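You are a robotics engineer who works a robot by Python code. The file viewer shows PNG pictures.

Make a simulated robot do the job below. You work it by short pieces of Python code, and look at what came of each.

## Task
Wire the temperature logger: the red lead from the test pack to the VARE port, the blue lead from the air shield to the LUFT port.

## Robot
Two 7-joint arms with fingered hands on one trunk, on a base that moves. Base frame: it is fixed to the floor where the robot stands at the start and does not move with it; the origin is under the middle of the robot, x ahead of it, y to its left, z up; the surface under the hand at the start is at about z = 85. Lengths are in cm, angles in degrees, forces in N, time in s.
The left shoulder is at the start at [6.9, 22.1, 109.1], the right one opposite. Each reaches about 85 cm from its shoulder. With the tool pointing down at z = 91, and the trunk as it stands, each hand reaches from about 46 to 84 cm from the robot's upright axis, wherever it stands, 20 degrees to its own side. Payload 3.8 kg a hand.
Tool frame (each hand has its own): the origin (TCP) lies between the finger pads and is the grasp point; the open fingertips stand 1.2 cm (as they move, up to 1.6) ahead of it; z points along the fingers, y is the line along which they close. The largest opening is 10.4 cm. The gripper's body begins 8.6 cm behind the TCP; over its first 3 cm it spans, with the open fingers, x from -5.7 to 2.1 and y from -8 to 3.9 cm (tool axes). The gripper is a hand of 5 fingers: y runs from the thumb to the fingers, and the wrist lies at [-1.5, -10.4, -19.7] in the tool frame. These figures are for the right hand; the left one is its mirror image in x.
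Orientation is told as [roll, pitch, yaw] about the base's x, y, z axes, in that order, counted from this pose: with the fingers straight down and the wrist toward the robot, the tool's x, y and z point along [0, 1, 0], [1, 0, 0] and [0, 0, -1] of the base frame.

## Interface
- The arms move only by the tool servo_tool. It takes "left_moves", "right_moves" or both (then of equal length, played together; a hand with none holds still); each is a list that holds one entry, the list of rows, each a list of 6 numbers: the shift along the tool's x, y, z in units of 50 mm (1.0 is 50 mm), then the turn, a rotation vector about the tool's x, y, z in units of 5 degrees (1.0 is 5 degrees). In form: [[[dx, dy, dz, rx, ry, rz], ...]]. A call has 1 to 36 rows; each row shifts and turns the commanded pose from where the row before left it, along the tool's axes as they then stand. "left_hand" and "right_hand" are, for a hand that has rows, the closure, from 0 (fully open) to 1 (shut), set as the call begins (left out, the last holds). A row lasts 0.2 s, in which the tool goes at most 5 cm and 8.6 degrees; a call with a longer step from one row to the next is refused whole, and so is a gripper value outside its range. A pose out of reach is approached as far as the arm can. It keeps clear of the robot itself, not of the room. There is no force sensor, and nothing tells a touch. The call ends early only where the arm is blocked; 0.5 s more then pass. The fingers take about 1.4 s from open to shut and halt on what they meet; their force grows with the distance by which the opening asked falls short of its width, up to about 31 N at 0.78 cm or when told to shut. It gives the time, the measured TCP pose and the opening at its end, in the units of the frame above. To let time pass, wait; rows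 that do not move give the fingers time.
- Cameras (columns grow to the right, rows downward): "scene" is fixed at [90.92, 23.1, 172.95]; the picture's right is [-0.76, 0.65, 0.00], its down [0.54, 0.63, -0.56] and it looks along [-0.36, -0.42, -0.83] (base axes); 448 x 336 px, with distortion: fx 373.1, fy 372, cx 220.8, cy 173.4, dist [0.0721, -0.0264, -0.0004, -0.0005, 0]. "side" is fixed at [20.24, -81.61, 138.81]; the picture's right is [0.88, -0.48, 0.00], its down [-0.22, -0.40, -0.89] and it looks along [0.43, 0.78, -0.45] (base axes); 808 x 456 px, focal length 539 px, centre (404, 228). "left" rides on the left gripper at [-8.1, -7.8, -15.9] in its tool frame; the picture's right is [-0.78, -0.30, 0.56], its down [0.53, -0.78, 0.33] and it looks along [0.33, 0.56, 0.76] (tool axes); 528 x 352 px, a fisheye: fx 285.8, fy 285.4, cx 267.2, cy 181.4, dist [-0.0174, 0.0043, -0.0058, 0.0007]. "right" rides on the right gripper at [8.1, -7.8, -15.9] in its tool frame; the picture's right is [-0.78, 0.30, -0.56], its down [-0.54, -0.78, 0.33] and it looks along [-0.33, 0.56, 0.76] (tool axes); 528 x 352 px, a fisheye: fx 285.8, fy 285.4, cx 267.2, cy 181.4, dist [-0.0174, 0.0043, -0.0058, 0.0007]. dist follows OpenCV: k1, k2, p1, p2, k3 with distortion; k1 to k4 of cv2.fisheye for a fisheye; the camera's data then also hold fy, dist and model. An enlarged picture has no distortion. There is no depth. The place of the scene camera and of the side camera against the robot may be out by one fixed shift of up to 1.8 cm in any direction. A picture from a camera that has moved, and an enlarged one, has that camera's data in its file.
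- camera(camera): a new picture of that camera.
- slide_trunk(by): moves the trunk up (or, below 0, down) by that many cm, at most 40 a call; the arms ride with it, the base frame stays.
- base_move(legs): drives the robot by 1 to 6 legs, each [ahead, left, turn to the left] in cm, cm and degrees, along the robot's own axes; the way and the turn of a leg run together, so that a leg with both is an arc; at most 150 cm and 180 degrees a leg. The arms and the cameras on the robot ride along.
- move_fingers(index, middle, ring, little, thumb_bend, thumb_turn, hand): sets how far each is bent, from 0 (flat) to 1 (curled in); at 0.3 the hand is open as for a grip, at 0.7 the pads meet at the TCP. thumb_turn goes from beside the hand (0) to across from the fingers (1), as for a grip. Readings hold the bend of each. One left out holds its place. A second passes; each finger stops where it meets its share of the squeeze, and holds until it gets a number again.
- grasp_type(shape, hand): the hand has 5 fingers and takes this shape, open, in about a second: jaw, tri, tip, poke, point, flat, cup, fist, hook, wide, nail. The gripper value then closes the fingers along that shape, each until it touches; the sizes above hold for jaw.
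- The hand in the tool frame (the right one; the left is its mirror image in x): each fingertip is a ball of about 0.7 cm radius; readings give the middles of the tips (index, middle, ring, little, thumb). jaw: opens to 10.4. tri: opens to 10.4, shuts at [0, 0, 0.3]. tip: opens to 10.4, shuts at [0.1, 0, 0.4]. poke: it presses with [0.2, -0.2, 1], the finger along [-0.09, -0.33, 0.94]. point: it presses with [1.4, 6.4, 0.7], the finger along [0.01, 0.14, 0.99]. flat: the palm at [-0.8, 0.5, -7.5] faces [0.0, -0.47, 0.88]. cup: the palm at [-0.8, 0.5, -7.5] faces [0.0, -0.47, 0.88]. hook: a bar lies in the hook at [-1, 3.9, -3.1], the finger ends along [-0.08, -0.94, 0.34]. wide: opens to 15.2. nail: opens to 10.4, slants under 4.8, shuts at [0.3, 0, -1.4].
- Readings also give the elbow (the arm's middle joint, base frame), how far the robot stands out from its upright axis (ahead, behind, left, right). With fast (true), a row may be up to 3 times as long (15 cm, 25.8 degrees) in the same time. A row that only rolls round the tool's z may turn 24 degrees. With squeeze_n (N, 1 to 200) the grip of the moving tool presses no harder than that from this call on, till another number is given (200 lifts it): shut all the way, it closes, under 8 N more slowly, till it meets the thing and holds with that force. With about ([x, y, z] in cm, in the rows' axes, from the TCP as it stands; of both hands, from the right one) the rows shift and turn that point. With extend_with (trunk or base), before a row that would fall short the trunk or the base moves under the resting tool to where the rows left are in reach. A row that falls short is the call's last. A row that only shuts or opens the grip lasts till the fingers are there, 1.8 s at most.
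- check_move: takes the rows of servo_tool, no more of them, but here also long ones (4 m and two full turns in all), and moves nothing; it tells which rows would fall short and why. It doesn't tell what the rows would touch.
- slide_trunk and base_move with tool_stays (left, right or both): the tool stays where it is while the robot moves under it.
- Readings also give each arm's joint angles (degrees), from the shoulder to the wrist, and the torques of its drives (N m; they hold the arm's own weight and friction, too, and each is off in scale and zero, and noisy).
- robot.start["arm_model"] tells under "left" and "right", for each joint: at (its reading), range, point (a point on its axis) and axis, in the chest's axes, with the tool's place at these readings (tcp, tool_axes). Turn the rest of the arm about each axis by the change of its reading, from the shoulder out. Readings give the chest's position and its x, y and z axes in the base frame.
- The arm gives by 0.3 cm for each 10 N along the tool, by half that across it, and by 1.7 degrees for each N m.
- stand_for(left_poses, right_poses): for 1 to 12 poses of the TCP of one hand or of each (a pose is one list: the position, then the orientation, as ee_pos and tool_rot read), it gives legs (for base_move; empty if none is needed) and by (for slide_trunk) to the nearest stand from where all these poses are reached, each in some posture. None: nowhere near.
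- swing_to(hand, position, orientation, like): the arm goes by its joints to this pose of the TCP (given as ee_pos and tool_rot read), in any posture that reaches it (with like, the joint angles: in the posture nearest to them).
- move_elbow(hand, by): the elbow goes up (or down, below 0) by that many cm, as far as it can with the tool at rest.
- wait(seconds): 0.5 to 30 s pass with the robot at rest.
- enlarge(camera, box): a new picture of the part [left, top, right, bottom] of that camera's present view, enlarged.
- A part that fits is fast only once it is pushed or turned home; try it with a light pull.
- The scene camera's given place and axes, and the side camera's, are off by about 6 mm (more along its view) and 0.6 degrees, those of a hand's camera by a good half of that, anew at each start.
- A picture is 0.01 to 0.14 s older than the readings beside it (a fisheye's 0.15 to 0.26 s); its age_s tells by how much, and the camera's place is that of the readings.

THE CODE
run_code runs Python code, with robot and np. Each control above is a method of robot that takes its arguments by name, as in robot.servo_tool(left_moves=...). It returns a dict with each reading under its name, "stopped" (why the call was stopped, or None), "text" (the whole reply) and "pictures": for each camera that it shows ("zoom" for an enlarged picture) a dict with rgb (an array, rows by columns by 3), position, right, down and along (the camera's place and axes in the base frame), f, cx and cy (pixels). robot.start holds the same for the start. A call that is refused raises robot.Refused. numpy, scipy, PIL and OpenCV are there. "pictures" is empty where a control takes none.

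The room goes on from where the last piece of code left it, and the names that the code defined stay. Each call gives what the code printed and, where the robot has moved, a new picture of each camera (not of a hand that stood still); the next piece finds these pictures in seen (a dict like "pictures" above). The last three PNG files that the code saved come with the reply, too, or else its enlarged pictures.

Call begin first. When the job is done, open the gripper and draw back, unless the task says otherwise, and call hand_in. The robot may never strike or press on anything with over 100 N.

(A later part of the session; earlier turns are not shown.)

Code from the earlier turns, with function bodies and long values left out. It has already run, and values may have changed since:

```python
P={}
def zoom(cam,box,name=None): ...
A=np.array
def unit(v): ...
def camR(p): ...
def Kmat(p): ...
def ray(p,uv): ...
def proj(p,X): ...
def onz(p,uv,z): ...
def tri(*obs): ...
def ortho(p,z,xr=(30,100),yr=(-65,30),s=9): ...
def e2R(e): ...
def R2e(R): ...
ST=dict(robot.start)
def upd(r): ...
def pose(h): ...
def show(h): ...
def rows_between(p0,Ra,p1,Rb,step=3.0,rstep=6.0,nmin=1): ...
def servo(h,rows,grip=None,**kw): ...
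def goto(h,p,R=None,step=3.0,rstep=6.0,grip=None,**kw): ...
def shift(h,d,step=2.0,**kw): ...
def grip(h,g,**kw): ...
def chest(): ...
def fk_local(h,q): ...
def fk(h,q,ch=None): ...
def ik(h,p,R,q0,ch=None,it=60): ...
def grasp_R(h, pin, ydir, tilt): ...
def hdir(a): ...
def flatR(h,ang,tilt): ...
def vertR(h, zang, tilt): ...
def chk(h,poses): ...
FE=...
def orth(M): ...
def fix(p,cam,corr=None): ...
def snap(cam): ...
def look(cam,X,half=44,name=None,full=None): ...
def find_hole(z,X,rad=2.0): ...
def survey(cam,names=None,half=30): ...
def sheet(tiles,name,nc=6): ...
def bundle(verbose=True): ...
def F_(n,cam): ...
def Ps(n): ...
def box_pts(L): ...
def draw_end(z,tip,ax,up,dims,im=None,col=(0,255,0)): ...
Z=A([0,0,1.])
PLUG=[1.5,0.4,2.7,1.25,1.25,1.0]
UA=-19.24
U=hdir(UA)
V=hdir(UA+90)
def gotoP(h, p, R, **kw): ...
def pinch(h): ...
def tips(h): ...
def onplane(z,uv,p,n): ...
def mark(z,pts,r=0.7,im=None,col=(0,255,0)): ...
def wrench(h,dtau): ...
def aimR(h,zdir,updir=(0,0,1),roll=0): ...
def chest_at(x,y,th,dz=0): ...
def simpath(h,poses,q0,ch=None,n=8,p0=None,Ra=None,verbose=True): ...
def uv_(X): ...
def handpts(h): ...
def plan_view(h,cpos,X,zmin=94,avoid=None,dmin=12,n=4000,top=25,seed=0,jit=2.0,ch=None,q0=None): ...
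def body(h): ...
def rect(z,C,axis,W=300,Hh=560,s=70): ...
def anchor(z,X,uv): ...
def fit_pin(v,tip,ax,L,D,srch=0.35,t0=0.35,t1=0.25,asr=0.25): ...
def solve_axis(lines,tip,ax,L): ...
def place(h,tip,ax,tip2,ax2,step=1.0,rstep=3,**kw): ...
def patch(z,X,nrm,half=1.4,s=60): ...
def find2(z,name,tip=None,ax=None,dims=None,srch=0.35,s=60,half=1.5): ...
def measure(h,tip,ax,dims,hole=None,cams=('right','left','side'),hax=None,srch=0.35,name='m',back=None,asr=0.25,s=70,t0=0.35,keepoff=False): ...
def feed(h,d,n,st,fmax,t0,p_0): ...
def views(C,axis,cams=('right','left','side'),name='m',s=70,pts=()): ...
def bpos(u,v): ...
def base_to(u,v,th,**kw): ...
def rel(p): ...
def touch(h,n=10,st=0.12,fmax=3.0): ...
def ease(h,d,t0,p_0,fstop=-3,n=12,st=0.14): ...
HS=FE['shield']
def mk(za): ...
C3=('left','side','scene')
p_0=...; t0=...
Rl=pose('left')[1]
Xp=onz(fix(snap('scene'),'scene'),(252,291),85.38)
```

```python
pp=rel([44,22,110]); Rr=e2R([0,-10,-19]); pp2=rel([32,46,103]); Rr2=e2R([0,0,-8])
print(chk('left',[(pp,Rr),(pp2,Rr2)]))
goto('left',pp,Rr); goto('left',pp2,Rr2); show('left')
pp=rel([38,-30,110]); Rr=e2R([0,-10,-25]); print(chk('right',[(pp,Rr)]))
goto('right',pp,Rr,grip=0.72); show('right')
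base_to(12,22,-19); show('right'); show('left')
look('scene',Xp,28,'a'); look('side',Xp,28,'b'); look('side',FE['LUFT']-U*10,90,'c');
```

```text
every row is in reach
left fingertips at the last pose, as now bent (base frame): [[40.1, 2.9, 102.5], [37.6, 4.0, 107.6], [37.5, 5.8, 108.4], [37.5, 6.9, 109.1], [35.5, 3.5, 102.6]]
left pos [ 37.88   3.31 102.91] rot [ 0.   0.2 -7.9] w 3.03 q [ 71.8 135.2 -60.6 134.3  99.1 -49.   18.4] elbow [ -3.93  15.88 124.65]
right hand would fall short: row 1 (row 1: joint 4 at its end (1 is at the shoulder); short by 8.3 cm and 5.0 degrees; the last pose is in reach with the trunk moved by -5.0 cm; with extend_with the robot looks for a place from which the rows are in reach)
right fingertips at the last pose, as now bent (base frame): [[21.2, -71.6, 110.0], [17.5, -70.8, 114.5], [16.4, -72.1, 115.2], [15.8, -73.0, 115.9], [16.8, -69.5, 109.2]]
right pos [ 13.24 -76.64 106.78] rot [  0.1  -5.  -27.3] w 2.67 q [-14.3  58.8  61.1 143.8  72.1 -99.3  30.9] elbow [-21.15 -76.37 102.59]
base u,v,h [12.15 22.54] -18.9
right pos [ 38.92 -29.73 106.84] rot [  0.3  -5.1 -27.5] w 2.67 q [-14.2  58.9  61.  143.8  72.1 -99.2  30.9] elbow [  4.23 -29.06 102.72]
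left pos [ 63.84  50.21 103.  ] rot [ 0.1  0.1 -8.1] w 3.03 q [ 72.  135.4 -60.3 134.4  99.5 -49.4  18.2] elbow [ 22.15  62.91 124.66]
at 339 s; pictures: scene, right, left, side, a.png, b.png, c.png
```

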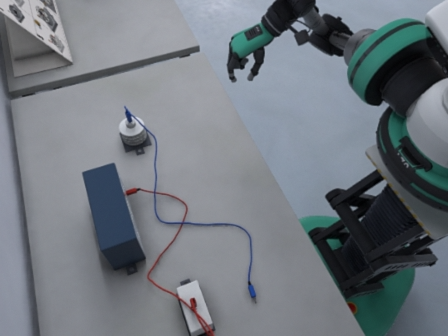

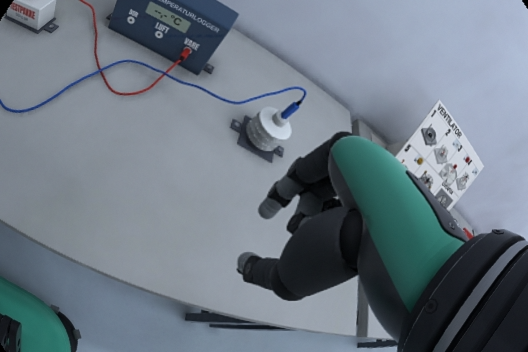

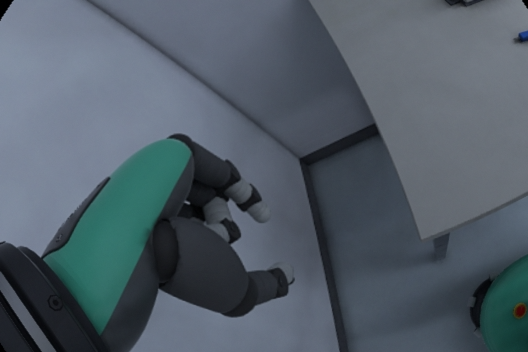

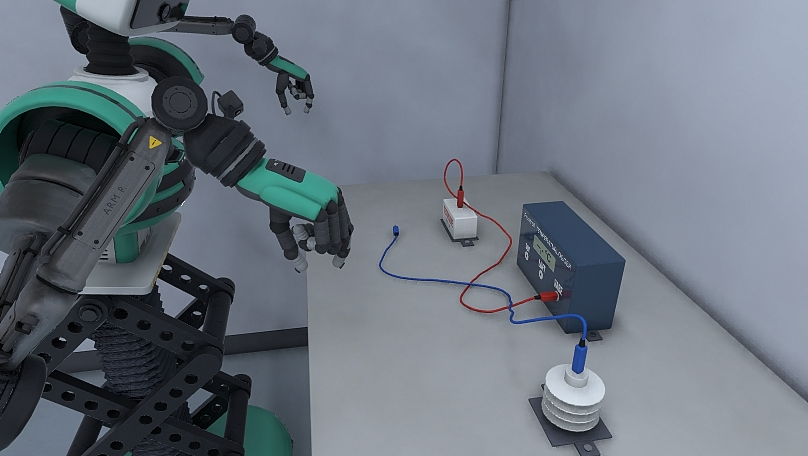

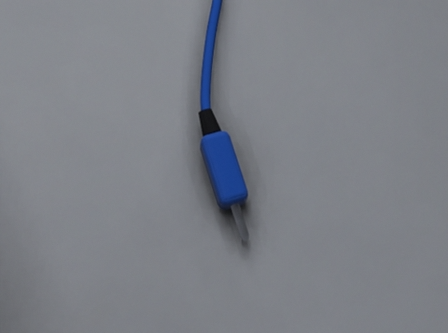

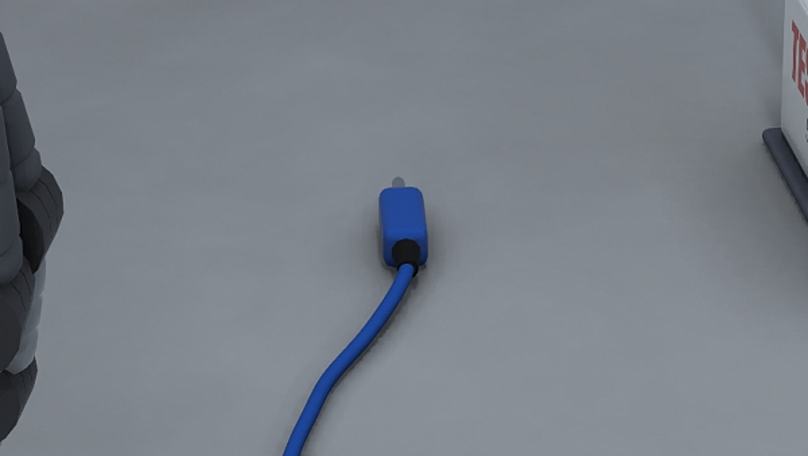

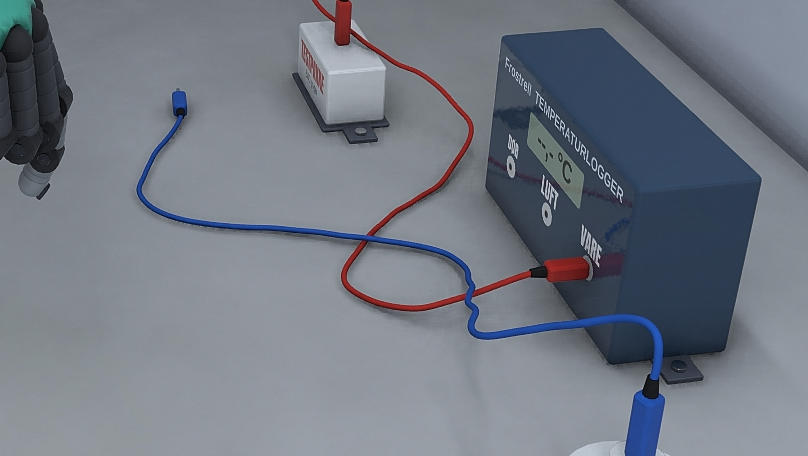

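```python
t_,e=tri((P['a'],(246,244)),(P['b'],(398,180))); b_,e2=tri((P['a'],(205,111)),(P['b'],(407,267))); print(t_,e,b_,e2,np.linalg.norm(t_-b_))
ax=unit((t_-b_)*[1,1,0]); ang=np.degrees(np.arctan2(ax[1],ax[0])); print(ang)
TILT=33; G=t_-ax*3.0; G[2]=85.36; HL=FE['LUFT']
Rg=flatR('right',ang,TILT); Ri=flatR('right',UA,TILT); print(R2e(Rg),R2e(Ri),uv_(G))
path=[(G+[0,0,12],Rg),(G+[0,0,1],Rg),(G+[0,0,9],Rg),(A([68,-8,96.]),flatR('right',(ang+UA)/2,TILT)),(HL-U*9+Z*5,Ri),(HL-U*5,Ri),(HL-U*1.0,Ri)]
print(chk('right',path))
simpath('right',path,ST['right_joint angles'])
sc=fix(snap('scene'),'scene'); sd=fix(snap('side'),'side')
print('blue apex',uv_(tri((sc,(160,220)),(sd,(507,293)))[0]))
```

```text
[70.83 10.83 85.29] [0.04 0.04] [68.54  6.12 85.41] [0.04 0.04] 5.242533458088655
64.04329865276908
[ 33.    -0.   -25.96] [  33.     -0.   -109.24] [62.96 30.59 85.36]
right hand would fall short: row 1 (row 1: joint 4 at its end (1 is at the shoulder); short by 48.4 cm and 32.0 degrees; another posture of the arm reaches the last pose; with extend_with the robot looks for a place from which the rows are in reach)
right fingertips at the last pose, as now bent (base frame): [[78.6, -26.3, 88.8], [76.1, -22.8, 92.6], [74.5, -21.9, 92.4], [73.3, -21.4, 92.3], [79.9, -22.2, 88.9]]
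[-66. 147.  72. 112.  51. -52. 122.] err 6.39 elbow [ 35. -27. 121.] wrist [ 55.  -1. 114.]
[-66. 147.  58. 110.  31. -46. 141.] err 15.83 elbow [ 35. -27. 121.] wrist [ 56.  -5. 106.]
[-66. 147.  68. 112.  46. -50. 127.] err 15.83 elbow [ 35. -27. 121.] wrist [ 55.  -2. 112.]
[-58. 146.  60. 118.  51. -74. 154.] err 15.83 elbow [ 34. -27. 124.] wrist [ 53.  -3. 112.]
[-66. 147.  64.  91.  59. -92. 166.] err 15.83 elbow [ 35. -27. 121.] wrist [ 63. -12. 112.]
[-66. 147.  58.  80.  60. -84. 167.] err 16.18 elbow [ 35. -27. 121.] wrist [ 65. -18. 110.]
[-66. 147.  58.  71.  62. -80. 163.] err 22.61 elbow [ 35. -27. 121.] wrist [ 67. -23. 112.]
blue apex [78.02  4.7  84.95]
at 339 s; pictures: scene, side
```

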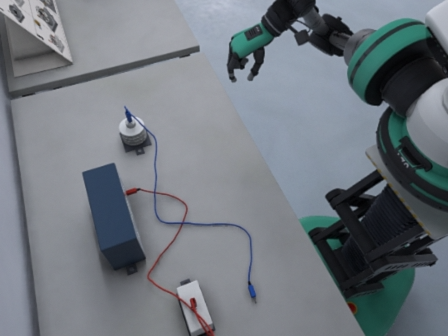

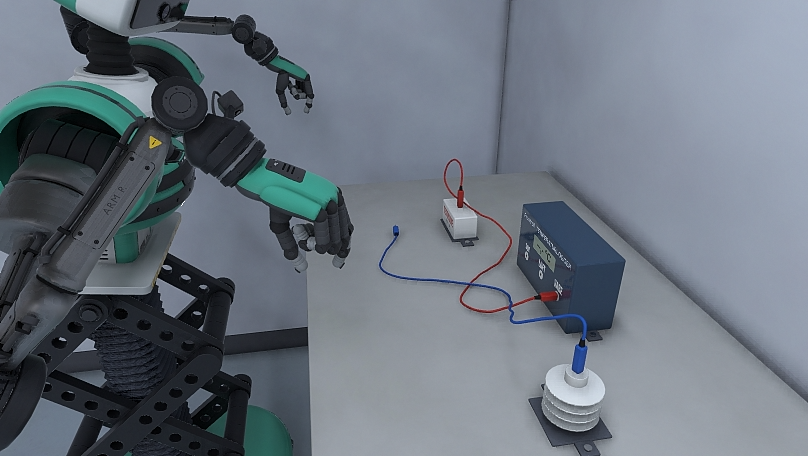

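```python
qq=[70,70,-65,110,40,-70,110]
print(fk_local('left',qq)[0],fk_local('right',qq)[0])
p1=A([52,-16,112.]); R1=e2R([10,0,-30])
q1,e,pts=ik('right',p1,R1,[80,80,-60,120,70,-70,60]); print(q1,e,pts[3])
qa=A(ST['right_joint angles'])
for t in np.linspace(0,1,6):
    p,R,pts,_=fk('right',qa+(q1-qa)*t); print(uv_(p),R2e(R),'elbow',uv_(pts[3]))
simpath('right',path,q1)
```

```text
[ 60.6   32.96 -13.  ] [ 60.6  -32.95 -13.  ]
[ 96.95  70.28 -55.37 131.67  79.67 -95.1   71.68] 0.00277113004388885 [ 18.73 -34.78 116.31]
[ 46.41 -15.19 106.67] [  0.18  -5.22 -27.47] elbow [ 13.46 -26.37 102.36]
[ 49.81  -8.71 107.93] [  8.49  -5.68 -22.86] elbow [ 19.34 -26.47 102.34]
[ 51.72  -3.08 109.6 ] [ 12.23  -4.97 -19.38] elbow [ 24.34 -26.45 104.46]
[ 52.7    0.85 110.84] [ 12.61  -3.29 -18.82] elbow [ 27.78 -26.43 108.04]
[ 53.46   2.57 111.54] [ 11.29  -1.38 -22.33] elbow [ 29.36 -26.48 112.26]
[ 54.37   2.03 112.  ] [ 10.   0. -30.] elbow [ 29.15 -26.66 116.31]
[ 84.  30. -80. 112.  42. -69. 104.] err 0.00 elbow [ 37. -25. 109.] wrist [ 55.   2. 113.]
[ 61.  27. -73. 107.  24. -64.  97.] err 0.00 elbow [ 34. -23.  99.] wrist [ 55.   2. 102.]
[ 64.  25. -64. 111.  30. -74.  92.] err 0.00 elbow [ 35. -23. 101.] wrist [ 55.   2. 110.]
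[  62.   34.  -59.  118.   19. -100.  118.] err 0.00 elbow [ 32. -26. 101.] wrist [ 53.  -3. 112.]
[  56.   17.  -41.   91.   -8. -114.  123.] err 0.00 elbow [ 35. -19.  97.] wrist [ 64.  -8. 110.]
[ 47.  -4. -17.  76. -38. -95. 109.] err 0.00 elbow [36. -9. 94.] wrist [ 67.  -9. 105.]
[ 56.  -4. -19.  62. -34. -91. 113.] err 0.00 elbow [ 39. -10.  97.] wrist [ 71. -11. 105.]
at 339 s; pictures: none, as the robot has not moved
```

```python
r=upd(robot.swing_to(hand='right',position=[float(x) for x in p1],orientation=[10,0,-30],like=[float(x) for x in q1])); show('right')
print(chk('right',path))
```

```text
right pos [ 52.05 -16.   111.98] rot [ 10.2  -0.2 -29.9] w 2.67 q [ 94.1  70.5 -52.3 132.2  79.3 -95.4  71.3] elbow [ 18.67 -34.78 116.1 ]
every row is in reach
right fingertips at the last pose, as now bent (base frame): [[78.3, -26.5, 88.8], [75.8, -23.0, 92.6], [74.2, -22.1, 92.4], [73.1, -21.6, 92.4], [79.7, -22.5, 88.9]]
at 343 s; pictures: scene, right, side
```

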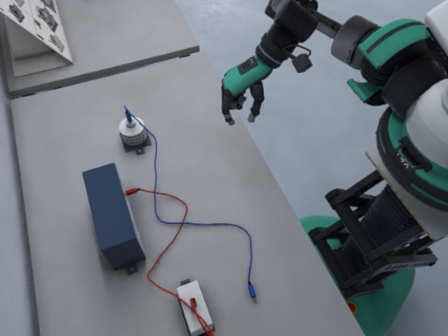

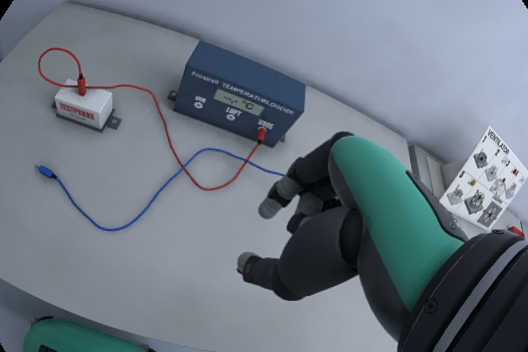

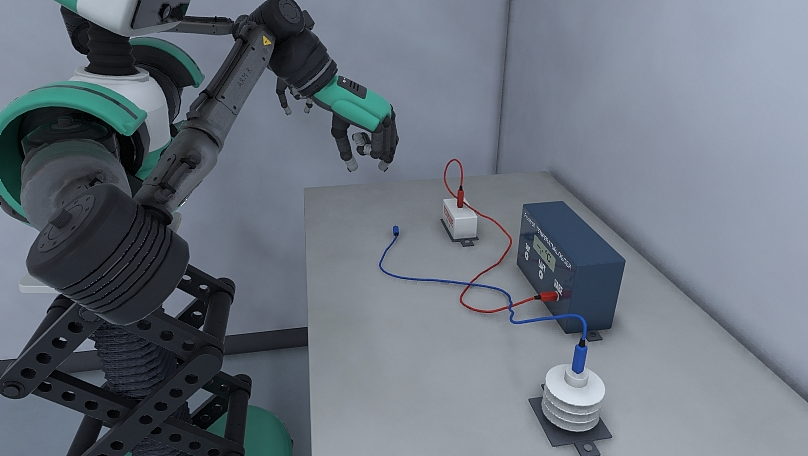

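```python
gotoP('right',G+[0,0,14],Rg,step=2.5,rstep=5,grip=0.74)
gotoP('right',G+[0,0,4.5],Rg,step=1.5); upd(robot.wait(seconds=0.5)); show('right'); print(tips('right'),G)
look('right',G+[0,0,1.5],55,'b'); look('side',G+[0,0,2],30,'a'); look('scene',G+[0,0,2],28,'c');
```

```text
right pos [69.53  8.13 90.18] rot [ 33.3   0.  -26. ] w 2.62 q [ 71.8  29.4 -78.8 110.1  30.2 -64.6 102.7] elbow [ 35.14 -24.81 103.7 ]
[[71.42  7.49 89.79]
 [67.72  5.34 93.66]
 [66.67  3.82 93.42]
 [66.06  2.79 93.35]
 [67.67  9.22 89.88]] [69.52  8.14 85.36]
at 348 s; pictures: scene, right, side, b.png, a.png, c.png
```

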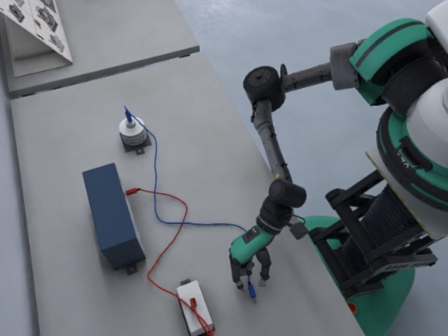

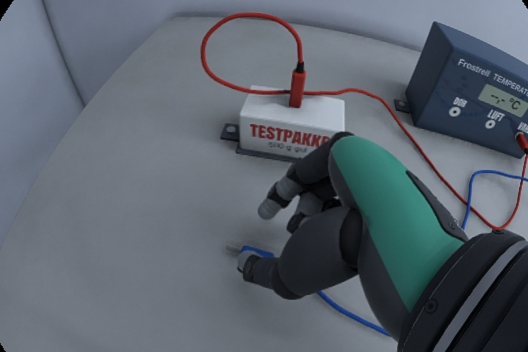

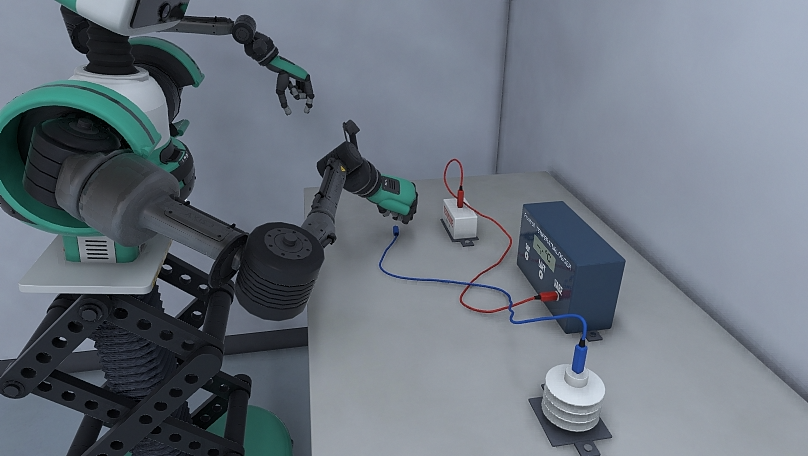

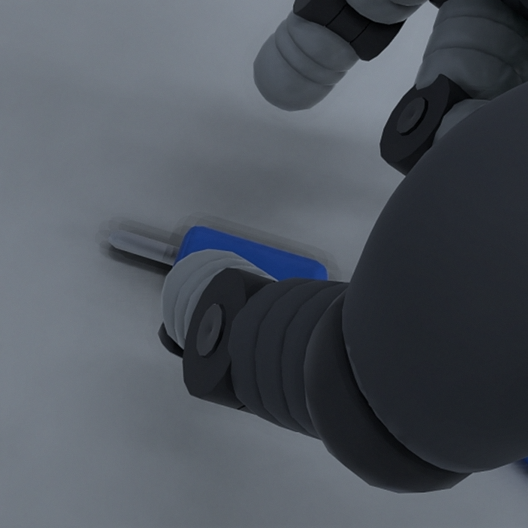

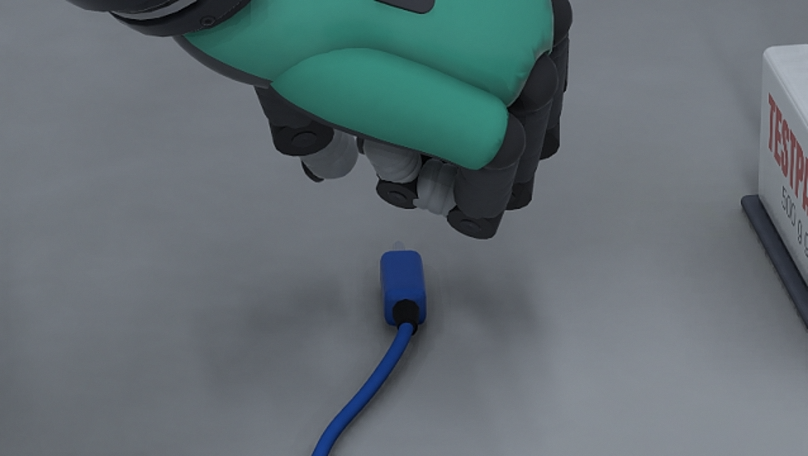

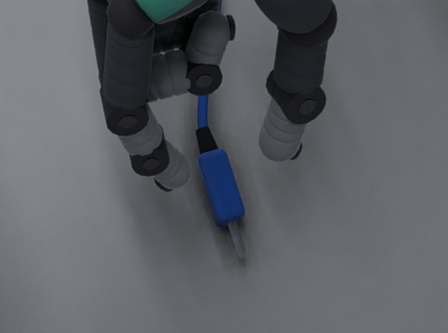

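```python
ib=tri((P['b'],(291,72)),(P['c'],(174,173))); tb_=tri((P['b'],(207,297)),(P['c'],(279,142)),(P['a'],(334,157))); print(ib,tb_)
mid=(ib[0]+tb_[0])/2; lat=np.cross(Z,ax); print('along from tip',(t_-mid)@ax,'lateral',(mid-t_)@lat,'z',mid[2],pinch('right'))
d=(G-mid)*[1,1,0]; print(d)
shift('right',d*0.7+[0,0,-3.3],step=1.0); print(pinch('right'))
t0=touch('right')
look('right',G,50,'b'); look('scene',G,28,'c');
```

```text
(array([71.53,  7.42, 89.34]), array([0.04, 0.04])) (array([67.85,  9.2 , 89.47]), array([0.1 , 0.08, 0.05]))
along from tip 2.7685699010813973 lateral -0.07404513709300614 z 89.40683288481529 [69.55  8.36 89.83]
[-0.17 -0.18 -0.  ]
[69.52  8.11 86.59]
0 [69.29  8.14 86.3 ] [ 2.78  1.24 -2.33]
1 [69.41  8.14 86.16] [ 1.37  0.64 -0.89]
2 [69.22  8.2  85.95] [ 2.17  1.59 -1.63]
3 [69.24  8.19 85.94] [ 0.92  0.02 -0.38]
4 [69.29  8.14 85.88] [0.28 0.09 1.77]
5 [69.33  8.11 85.93] [3.14 0.96 2.41]
6 [69.38  8.07 85.95] [5.19 3.45 3.04]
at 353 s; pictures: scene, right, side, b.png, c.png
```

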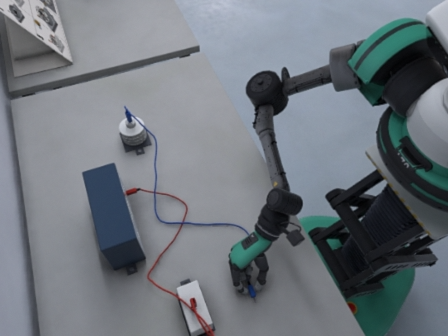

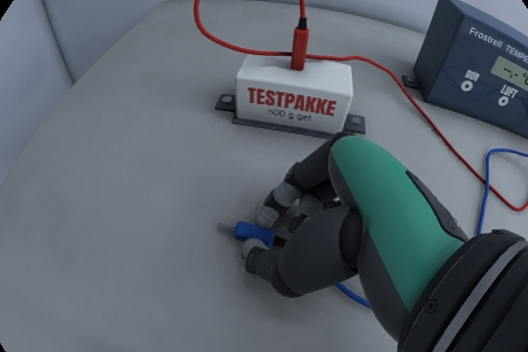

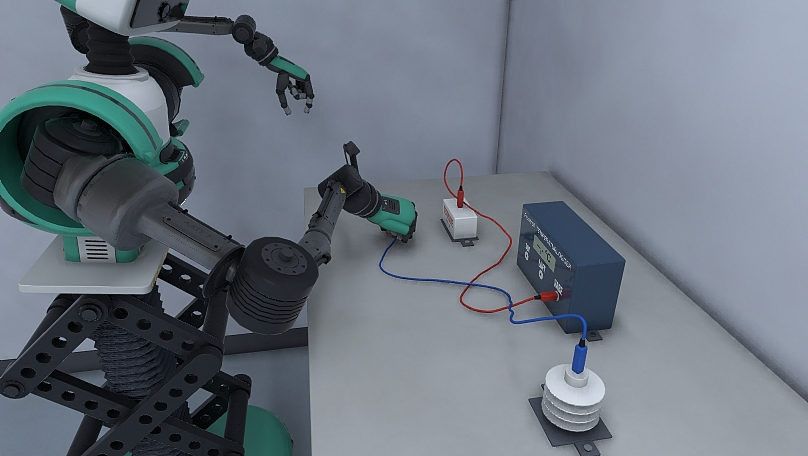

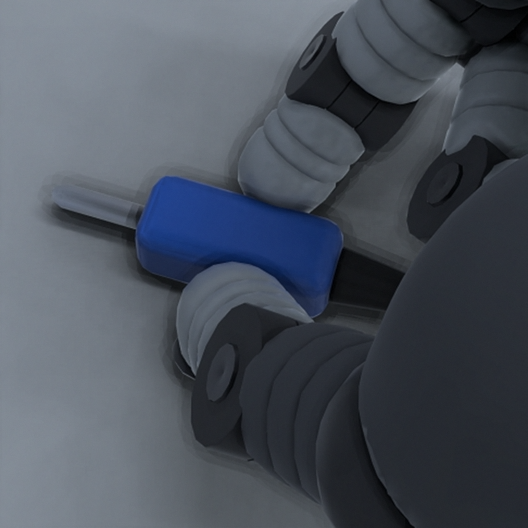

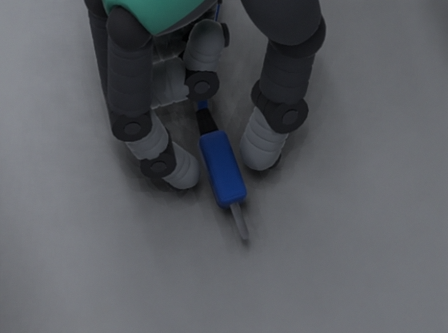

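```python
shift('right',A([0,0,0.52]),step=0.3); upd(robot.wait(seconds=0.5)); print(pinch('right'),wrench('right',A(ST['right_joint torques'])-t0),ST['right_width'])
grip('right',1.0,squeeze_n=6); upd(robot.wait(seconds=0.7)); print(ST['right_width'],ST['right_fingertips'])
if 0.3<ST['right_width']<1.25:
    grip('right',1.0,squeeze_n=19); upd(robot.wait(seconds=1)); print(ST['right_width'],ST['right_fingertips'])
    shift('right',[0,0,2],step=0.5); upd(robot.wait(seconds=0.5)); print(ST['right_width'])
look('right',pinch('right'),50,'b'); look('scene',pinch('right'),28,'c');
```

```text
[69.52  8.09 86.24] [ 3.46  2.36 -2.06] 2.94
0.36 [[0.13, 1.08, 0.54], [-0.82, -0.3, -5.77], [-2.41, -0.51, -6.4], [-3.67, -0.74, -6.91], [0.05, -1.03, 0.35]]
0.29 [[0.18, 1.01, 0.49], [-0.83, -0.32, -5.91], [-2.51, -0.41, -6.55], [-3.68, -0.5, -6.95], [-0.1, -0.96, 0.3]]
0.26
at 361 s; pictures: scene, right, side, b.png, c.png
```

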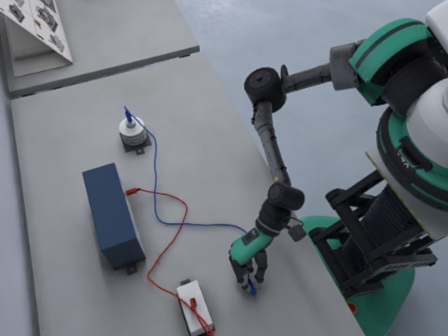

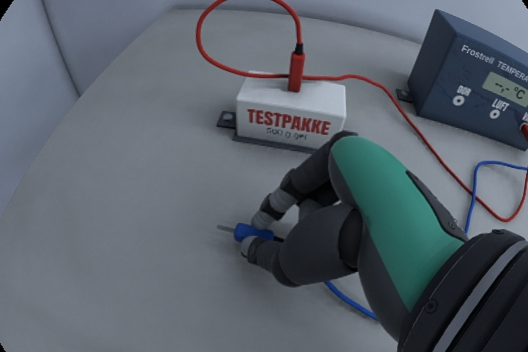

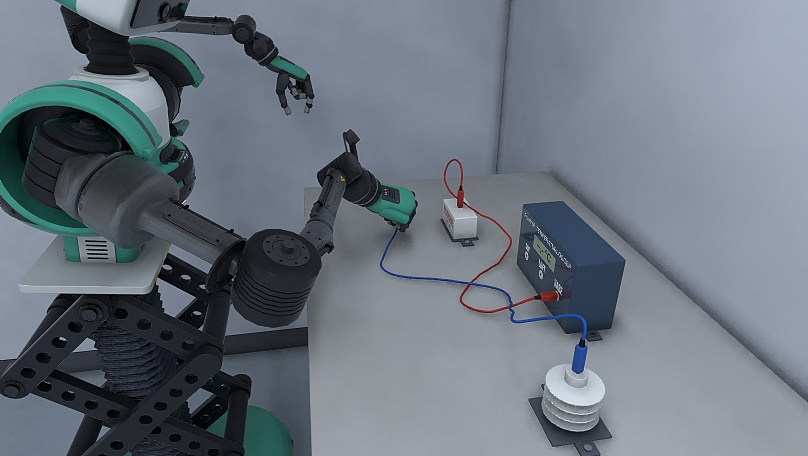

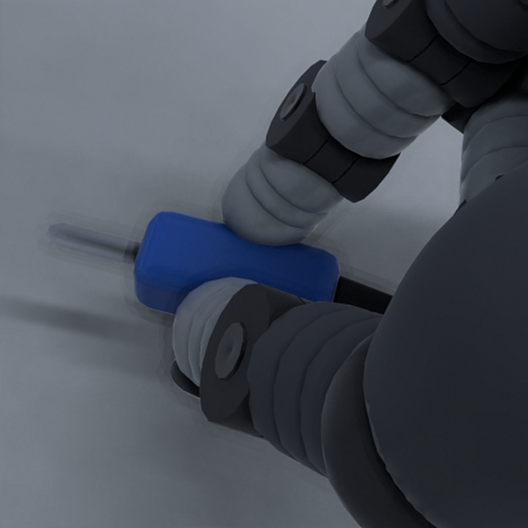

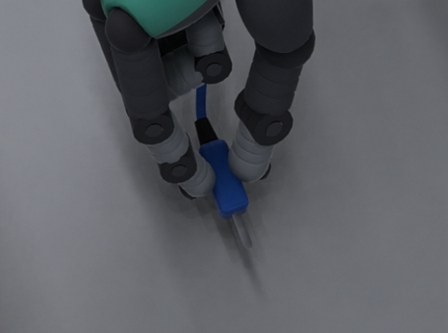

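```python
shift('right',[0,0,-2.0],step=0.5); upd(robot.wait(seconds=0.5)); print(pinch('right'))
grip('right',0.77); upd(robot.wait(seconds=0.5)); print(ST['right_width'])
shift('right',[0,0,-0.2]); upd(robot.wait(seconds=0.5)); print(pinch('right'),wrench('right',A(ST['right_joint torques'])-t0),ST['right_width'])
look('right',pinch('right'),50,'a')
grip('right',1.0,squeeze_n=6); upd(robot.wait(seconds=0.7)); print(ST['right_width'],ST['right_fingertips'])
look('right',pinch('right'),50,'b'); look('scene',pinch('right'),28,'c');
```

```text
[69.61  8.19 86.16]
2.46
[69.46  8.09 85.89] [ 3.21  2.   -2.22] 2.45
0.69 [[0.06, 0.79, 0.47], [-0.84, -0.38, -5.41], [-2.51, -0.62, -6.05], [-3.65, -0.69, -6.71], [0.03, -1.4, 0.25]]
at 367 s; pictures: scene, right, side, a.png, b.png, c.png
```

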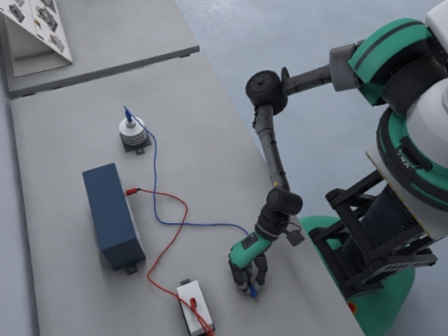

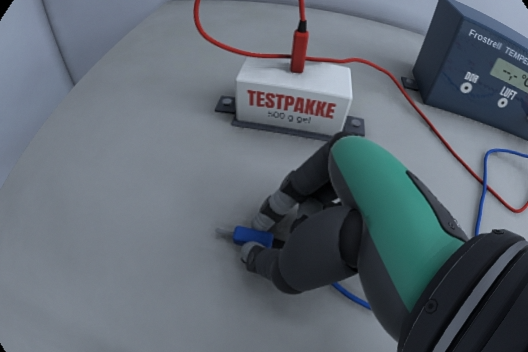

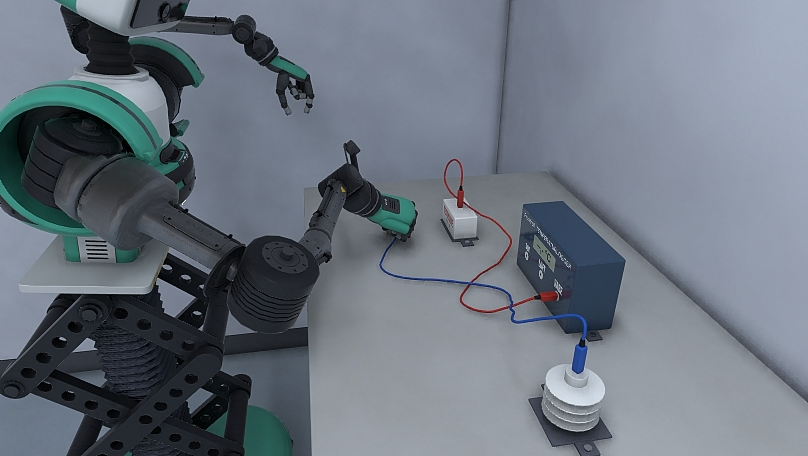

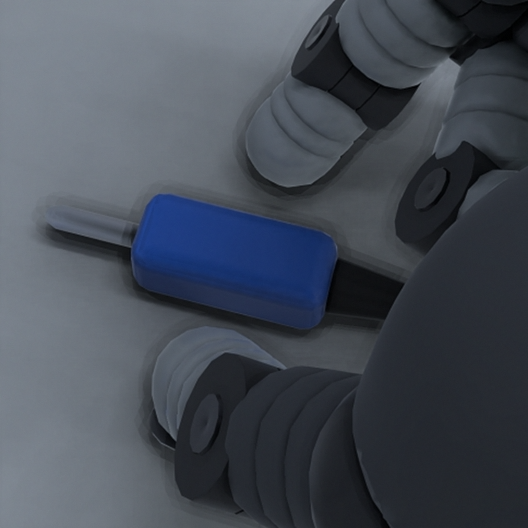

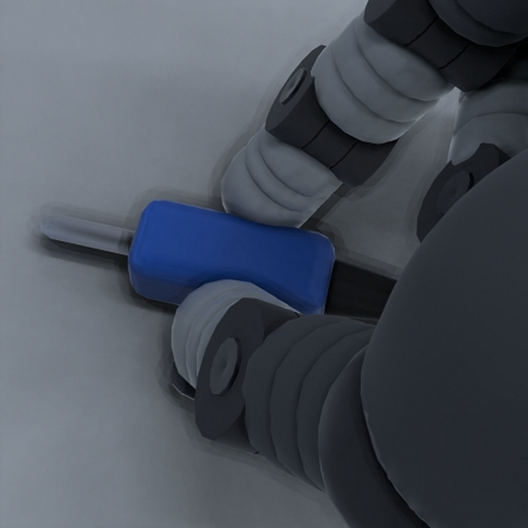

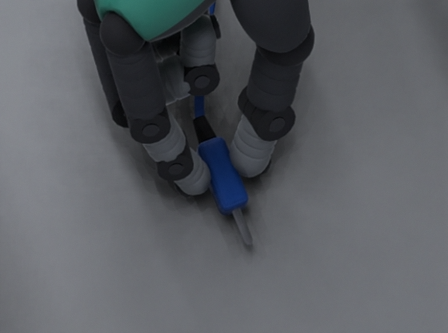

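```python
grip('right',1.0,squeeze_n=20); upd(robot.wait(seconds=1)); print(ST['right_width'],ST['right_fingertips'])
shift('right',[0,0,2],step=0.5); print(ST['right_width'])
shift('right',[0,0,6],step=1.0)
gotoP('right',A([68,-8,95.]),flatR('right',(ang+UA)/2,TILT),step=1.0,rstep=3); show('right')
look('side',HL-U*14,110,'a')
gotoP('right',HL-U*9+Z*4,Ri,step=1.0,rstep=3); upd(robot.wait(seconds=1.5)); show('right')
look('side',HL-U*10,80,'b'); look('right',HL-U*5+Z*2,80,'c');
```

```text
0.58 [[0.11, 0.8, 0.39], [-0.9, -0.22, -5.82], [-2.46, -0.37, -6.52], [-3.74, -0.48, -6.98], [0.03, -1.4, 0.25]]
0.58
right pos [67.91 -8.05 95.35] rot [ 32.9   0.1 -67.8] w 0.5 q [ 73.3  38.8 -71.5 118.3  26.1 -95.7 127.6] elbow [ 32.65 -28.31 105.56]
right pos [ 71.32 -21.64  93.41] rot [  33.3    0.  -108.9] w 0.4 q [  74.3   30.3  -69.3   91.6   21.5 -110.4  144.7] elbow [ 35.35 -25.19 105.49]
at 381 s; pictures: scene, right, side, a.png, b.png, c.png
```

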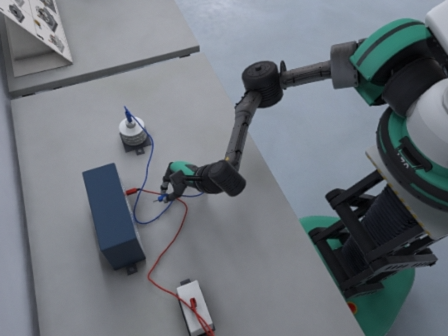

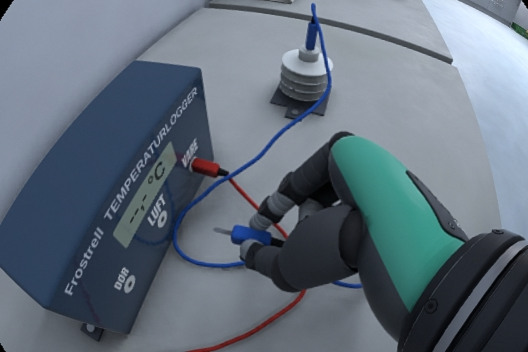

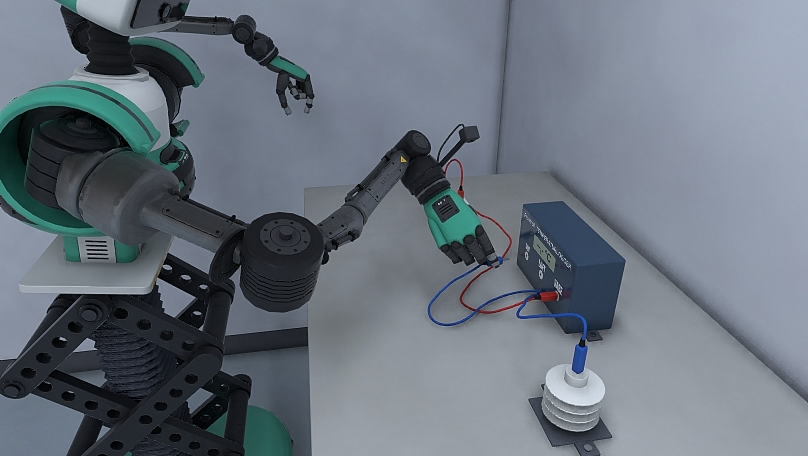

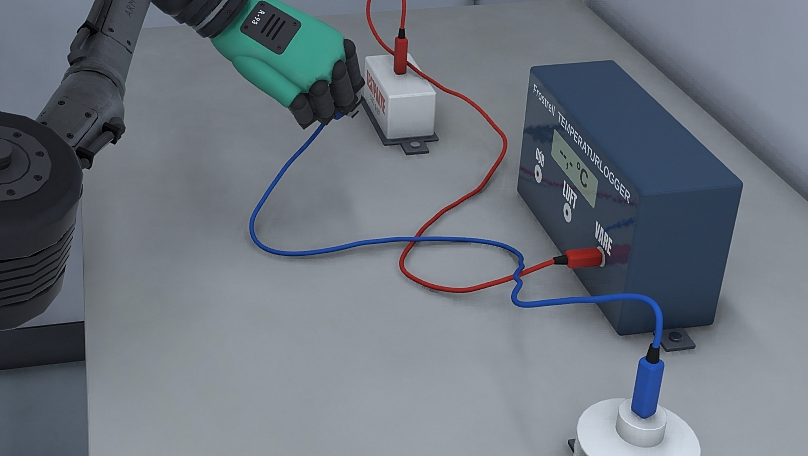

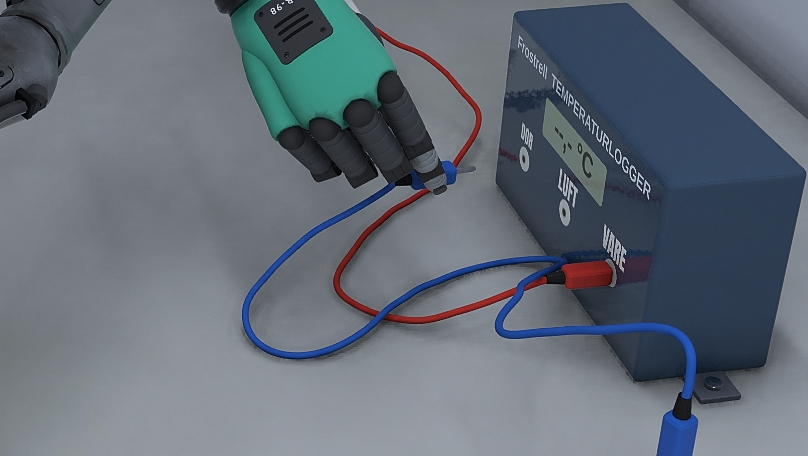

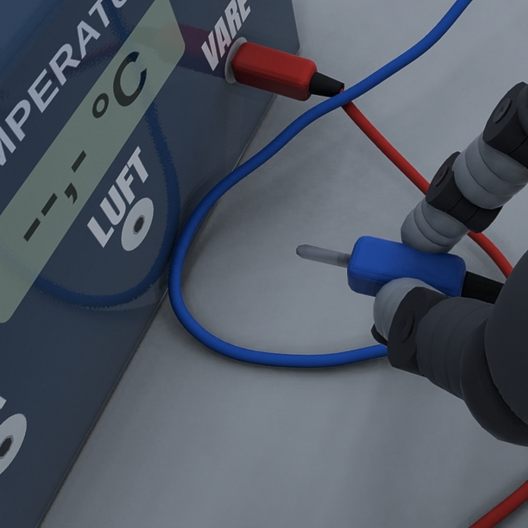

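```python
tp,e=tri((P['b'],(476,168)),(P['c'],(297,250))); print(uv_(tp-HL),e)
C3=('right','side','scene')
tp,axp=measure('right',tp,U,PLUG,cams=C3,s=110,t0=0.25,srch=0.25,asr=0.2,name='m1'); print(uv_(tp-HL),np.degrees(uv_(axp)[1:]))
```

```text
[-5.6   0.74  3.24] [0.02 0.02]
   right resid mm -0.18 -0.16
   side resid mm 0.12 0.1
   scene resid mm 0.81 0.73
[-5.6   0.72  3.26] [ 4.98 -0.41]
at 381 s; pictures: m1.png
```

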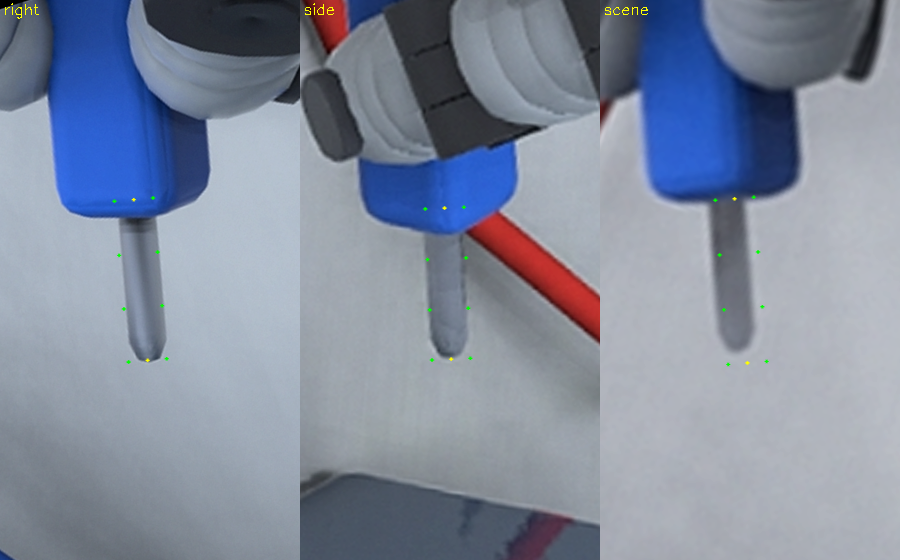

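```python
place('right',tp,axp,HL-U*3.5+Z*0.8,U,step=0.7)
shift('right',U*2.2-Z*0.8,step=0.5); upd(robot.wait(seconds=1.5)); show('right')
C2=('right','side')
tp,axp=HL-U*1.35,U
for i in range(2):
    tp,axp=measure('right',tp,axp,PLUG,hole='LUFT',hax=U,cams=C2,s=110,t0=0.35,srch=0.35,asr=0.15,back=0.2)
    print(uv_(tp-HL)*10,np.degrees(uv_(axp)[1:]),ST['right_width']); upd(robot.wait(seconds=1.5))
look('side',HL-U*4,45,'b'); look('right',HL-U*3,75,'c');
```

```text
right pos [ 75.24 -23.57  90.1 ] rot [  33.6   -0.1 -113.7] w 0.4 q [  74.4   22.3  -69.9   74.2   18.2 -104.2  145.4] elbow [ 37.93 -21.99 105.01]
  anchor right [-2.34  2.32] mm [10.2 72. ]
  anchor side [0.4  0.01] mm [11.2 72. ]
   right resid mm -0.0 0.0
   side resid mm -0.0 0.0
[-13.5   -1.68   1.28] [0.84 2.93] 0.4
  anchor right [-2.34  2.17] mm [ 9.9 72. ]
  anchor side [0.43 0.06] mm [11.3 72. ]
   right resid mm -0.0 -0.0
   side resid mm -0.0 0.0
[-13.49  -1.62   1.09] [0.74 1.95] 0.4
at 388 s; pictures: scene, right, side, m.png, b.png, c.png
```

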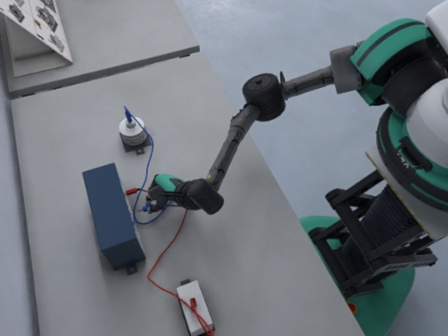

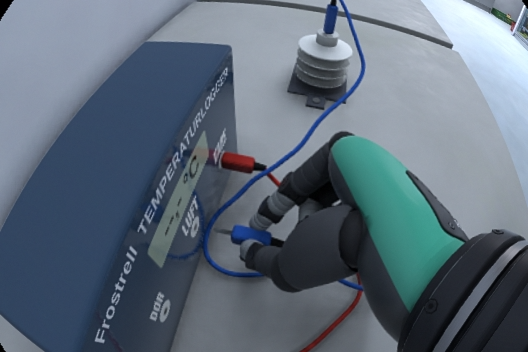

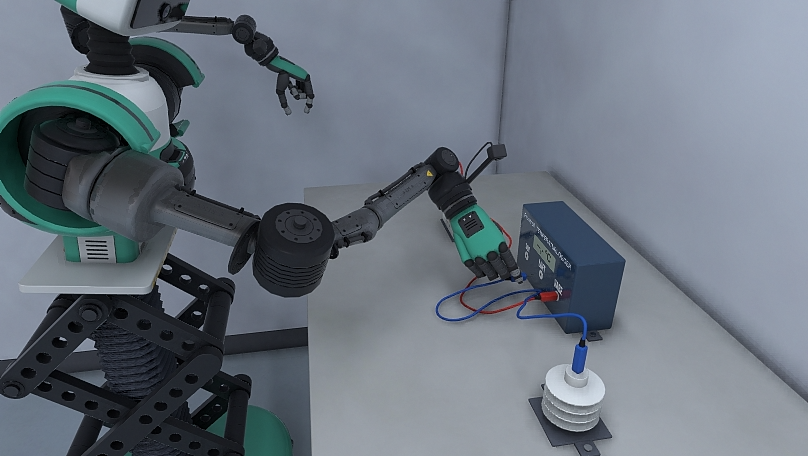

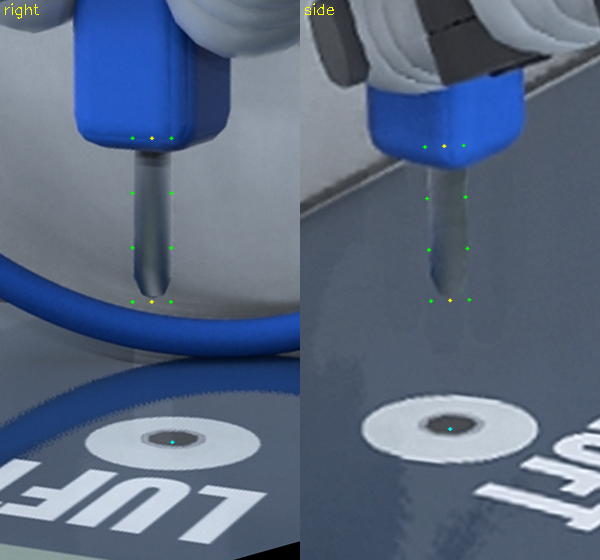

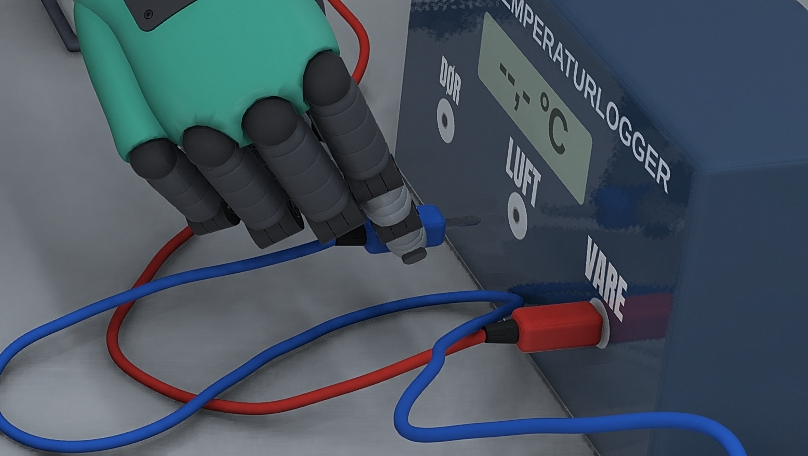

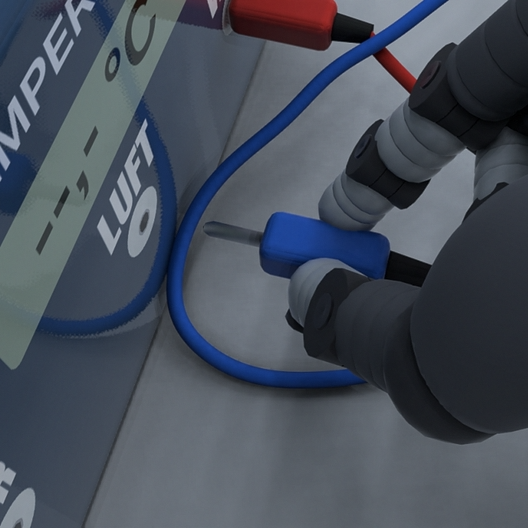

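```python
place('right',tp,unit(axp+0.3*(U-axp)),HL-U*0.35,U,step=0.4,rstep=1.5)
tp,axp=HL-U*0.35,U
for i in range(2):
    upd(robot.wait(seconds=1.5))
    tp,axp=measure('right',tp,axp,PLUG,hole='LUFT',hax=U,cams=C2,s=110,t0=0.35,srch=0.35,asr=0.15,back=0.2)
    print(uv_(tp-HL)*10,np.degrees(uv_(axp)[1:]),ST['right_width'])
```

```text
anchor right [-2.35  1.69] mm [ 6.8 68. ]
  anchor side [0.39 0.09] mm [11.1 64. ]
   right resid mm 0.0 -0.0
   side resid mm -0.0 0.0
[-3.5  -0.73  0.54] [ 0.69 -0.46] 0.4
  anchor right [-2.35  1.69] mm [ 6.5 67. ]
  anchor side [0.4  0.01] mm [10.9 64. ]
   right resid mm -0.0 -0.0
   side resid mm -0.0 -0.0
[-3.5  -0.67  0.46] [ 0.83 -0.9 ] 0.4
at 392 s; pictures: scene, right, side, m.png
```

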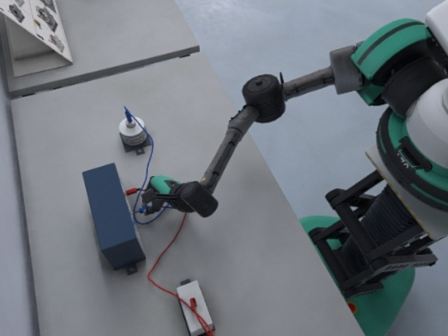

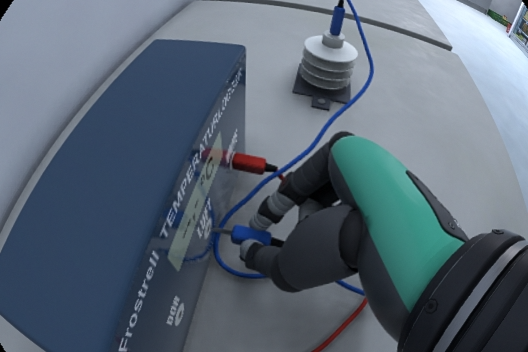

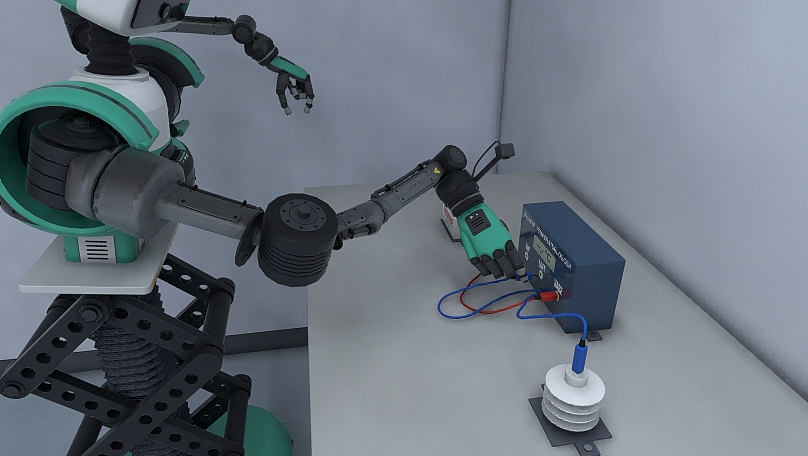

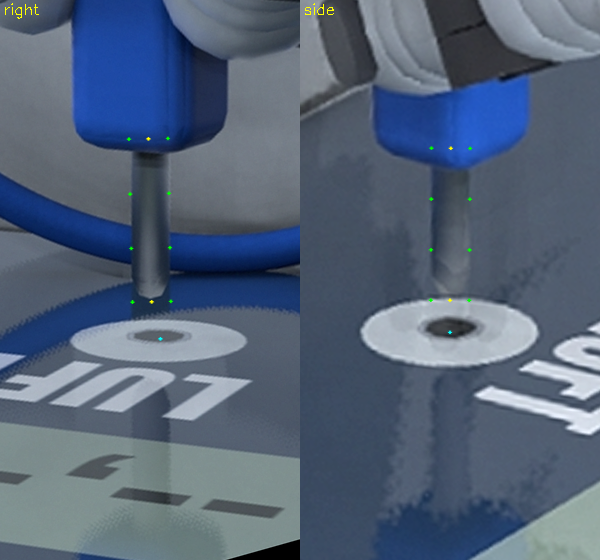

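```python
shift('right',V*0.065-Z*0.045+U*0.08); upd(robot.wait(seconds=0.7))
tp,axp=measure('right',HL-U*0.28,U,PLUG,hole='LUFT',hax=U,cams=C2,s=110,t0=0.35,srch=0.25,asr=0.1,back=0.2,name='m1')
o=uv_(tp-HL); print(o*10,np.degrees(uv_(axp)[1:]),ST['right_width'])
if np.hypot(o[1],o[2])<0.06:
    shift('right',U*0.1-V*o[1]*0.7-Z*o[2]*0.7)
    t0=A(ST['right_joint torques']); p_0=pose('right')[0]
    feed('right',U,6,0.15,8,t0,p_0)
    views(HL-U*1.2,U,cams=C3,s=90,name='m2');
```

```text
anchor right [-0.96  1.12] mm [ 9.4 66. ]
  anchor side [0.4  0.01] mm [10.9 63. ]
   right resid mm -0.0 0.0
   side resid mm -0.0 0.0
[-2.8   0.41 -0.04] [ 0.52 -1.03] 0.4
0 adv 0.22 [ 0.23 -0.01  0.11] F [-0.14  0.12 -0.09] along 0.2 w 0.4
1 adv 0.26 [ 0.28  0.02 -0.06] F [-0.78  0.2  -0.49] along 0.8 w 0.4
2 adv 0.42 [0.45 0.   0.  ] F [-0.97  0.55 -0.48] along 1.1 w 0.4
3 adv 0.53 [ 0.53 -0.09  0.2 ] F [-3.14  1.    0.59] along 3.3 w 0.4
4 adv 0.78 [ 0.75 -0.21  0.05] F [-3.44  1.3   0.19] along 3.7 w 0.48
5 adv 0.77 [ 0.77 -0.14  0.1 ] F [-3.1   1.52 -0.14] along 3.4 w 0.47
at 398 s; pictures: scene, right, side, m1.png, m2.png
```

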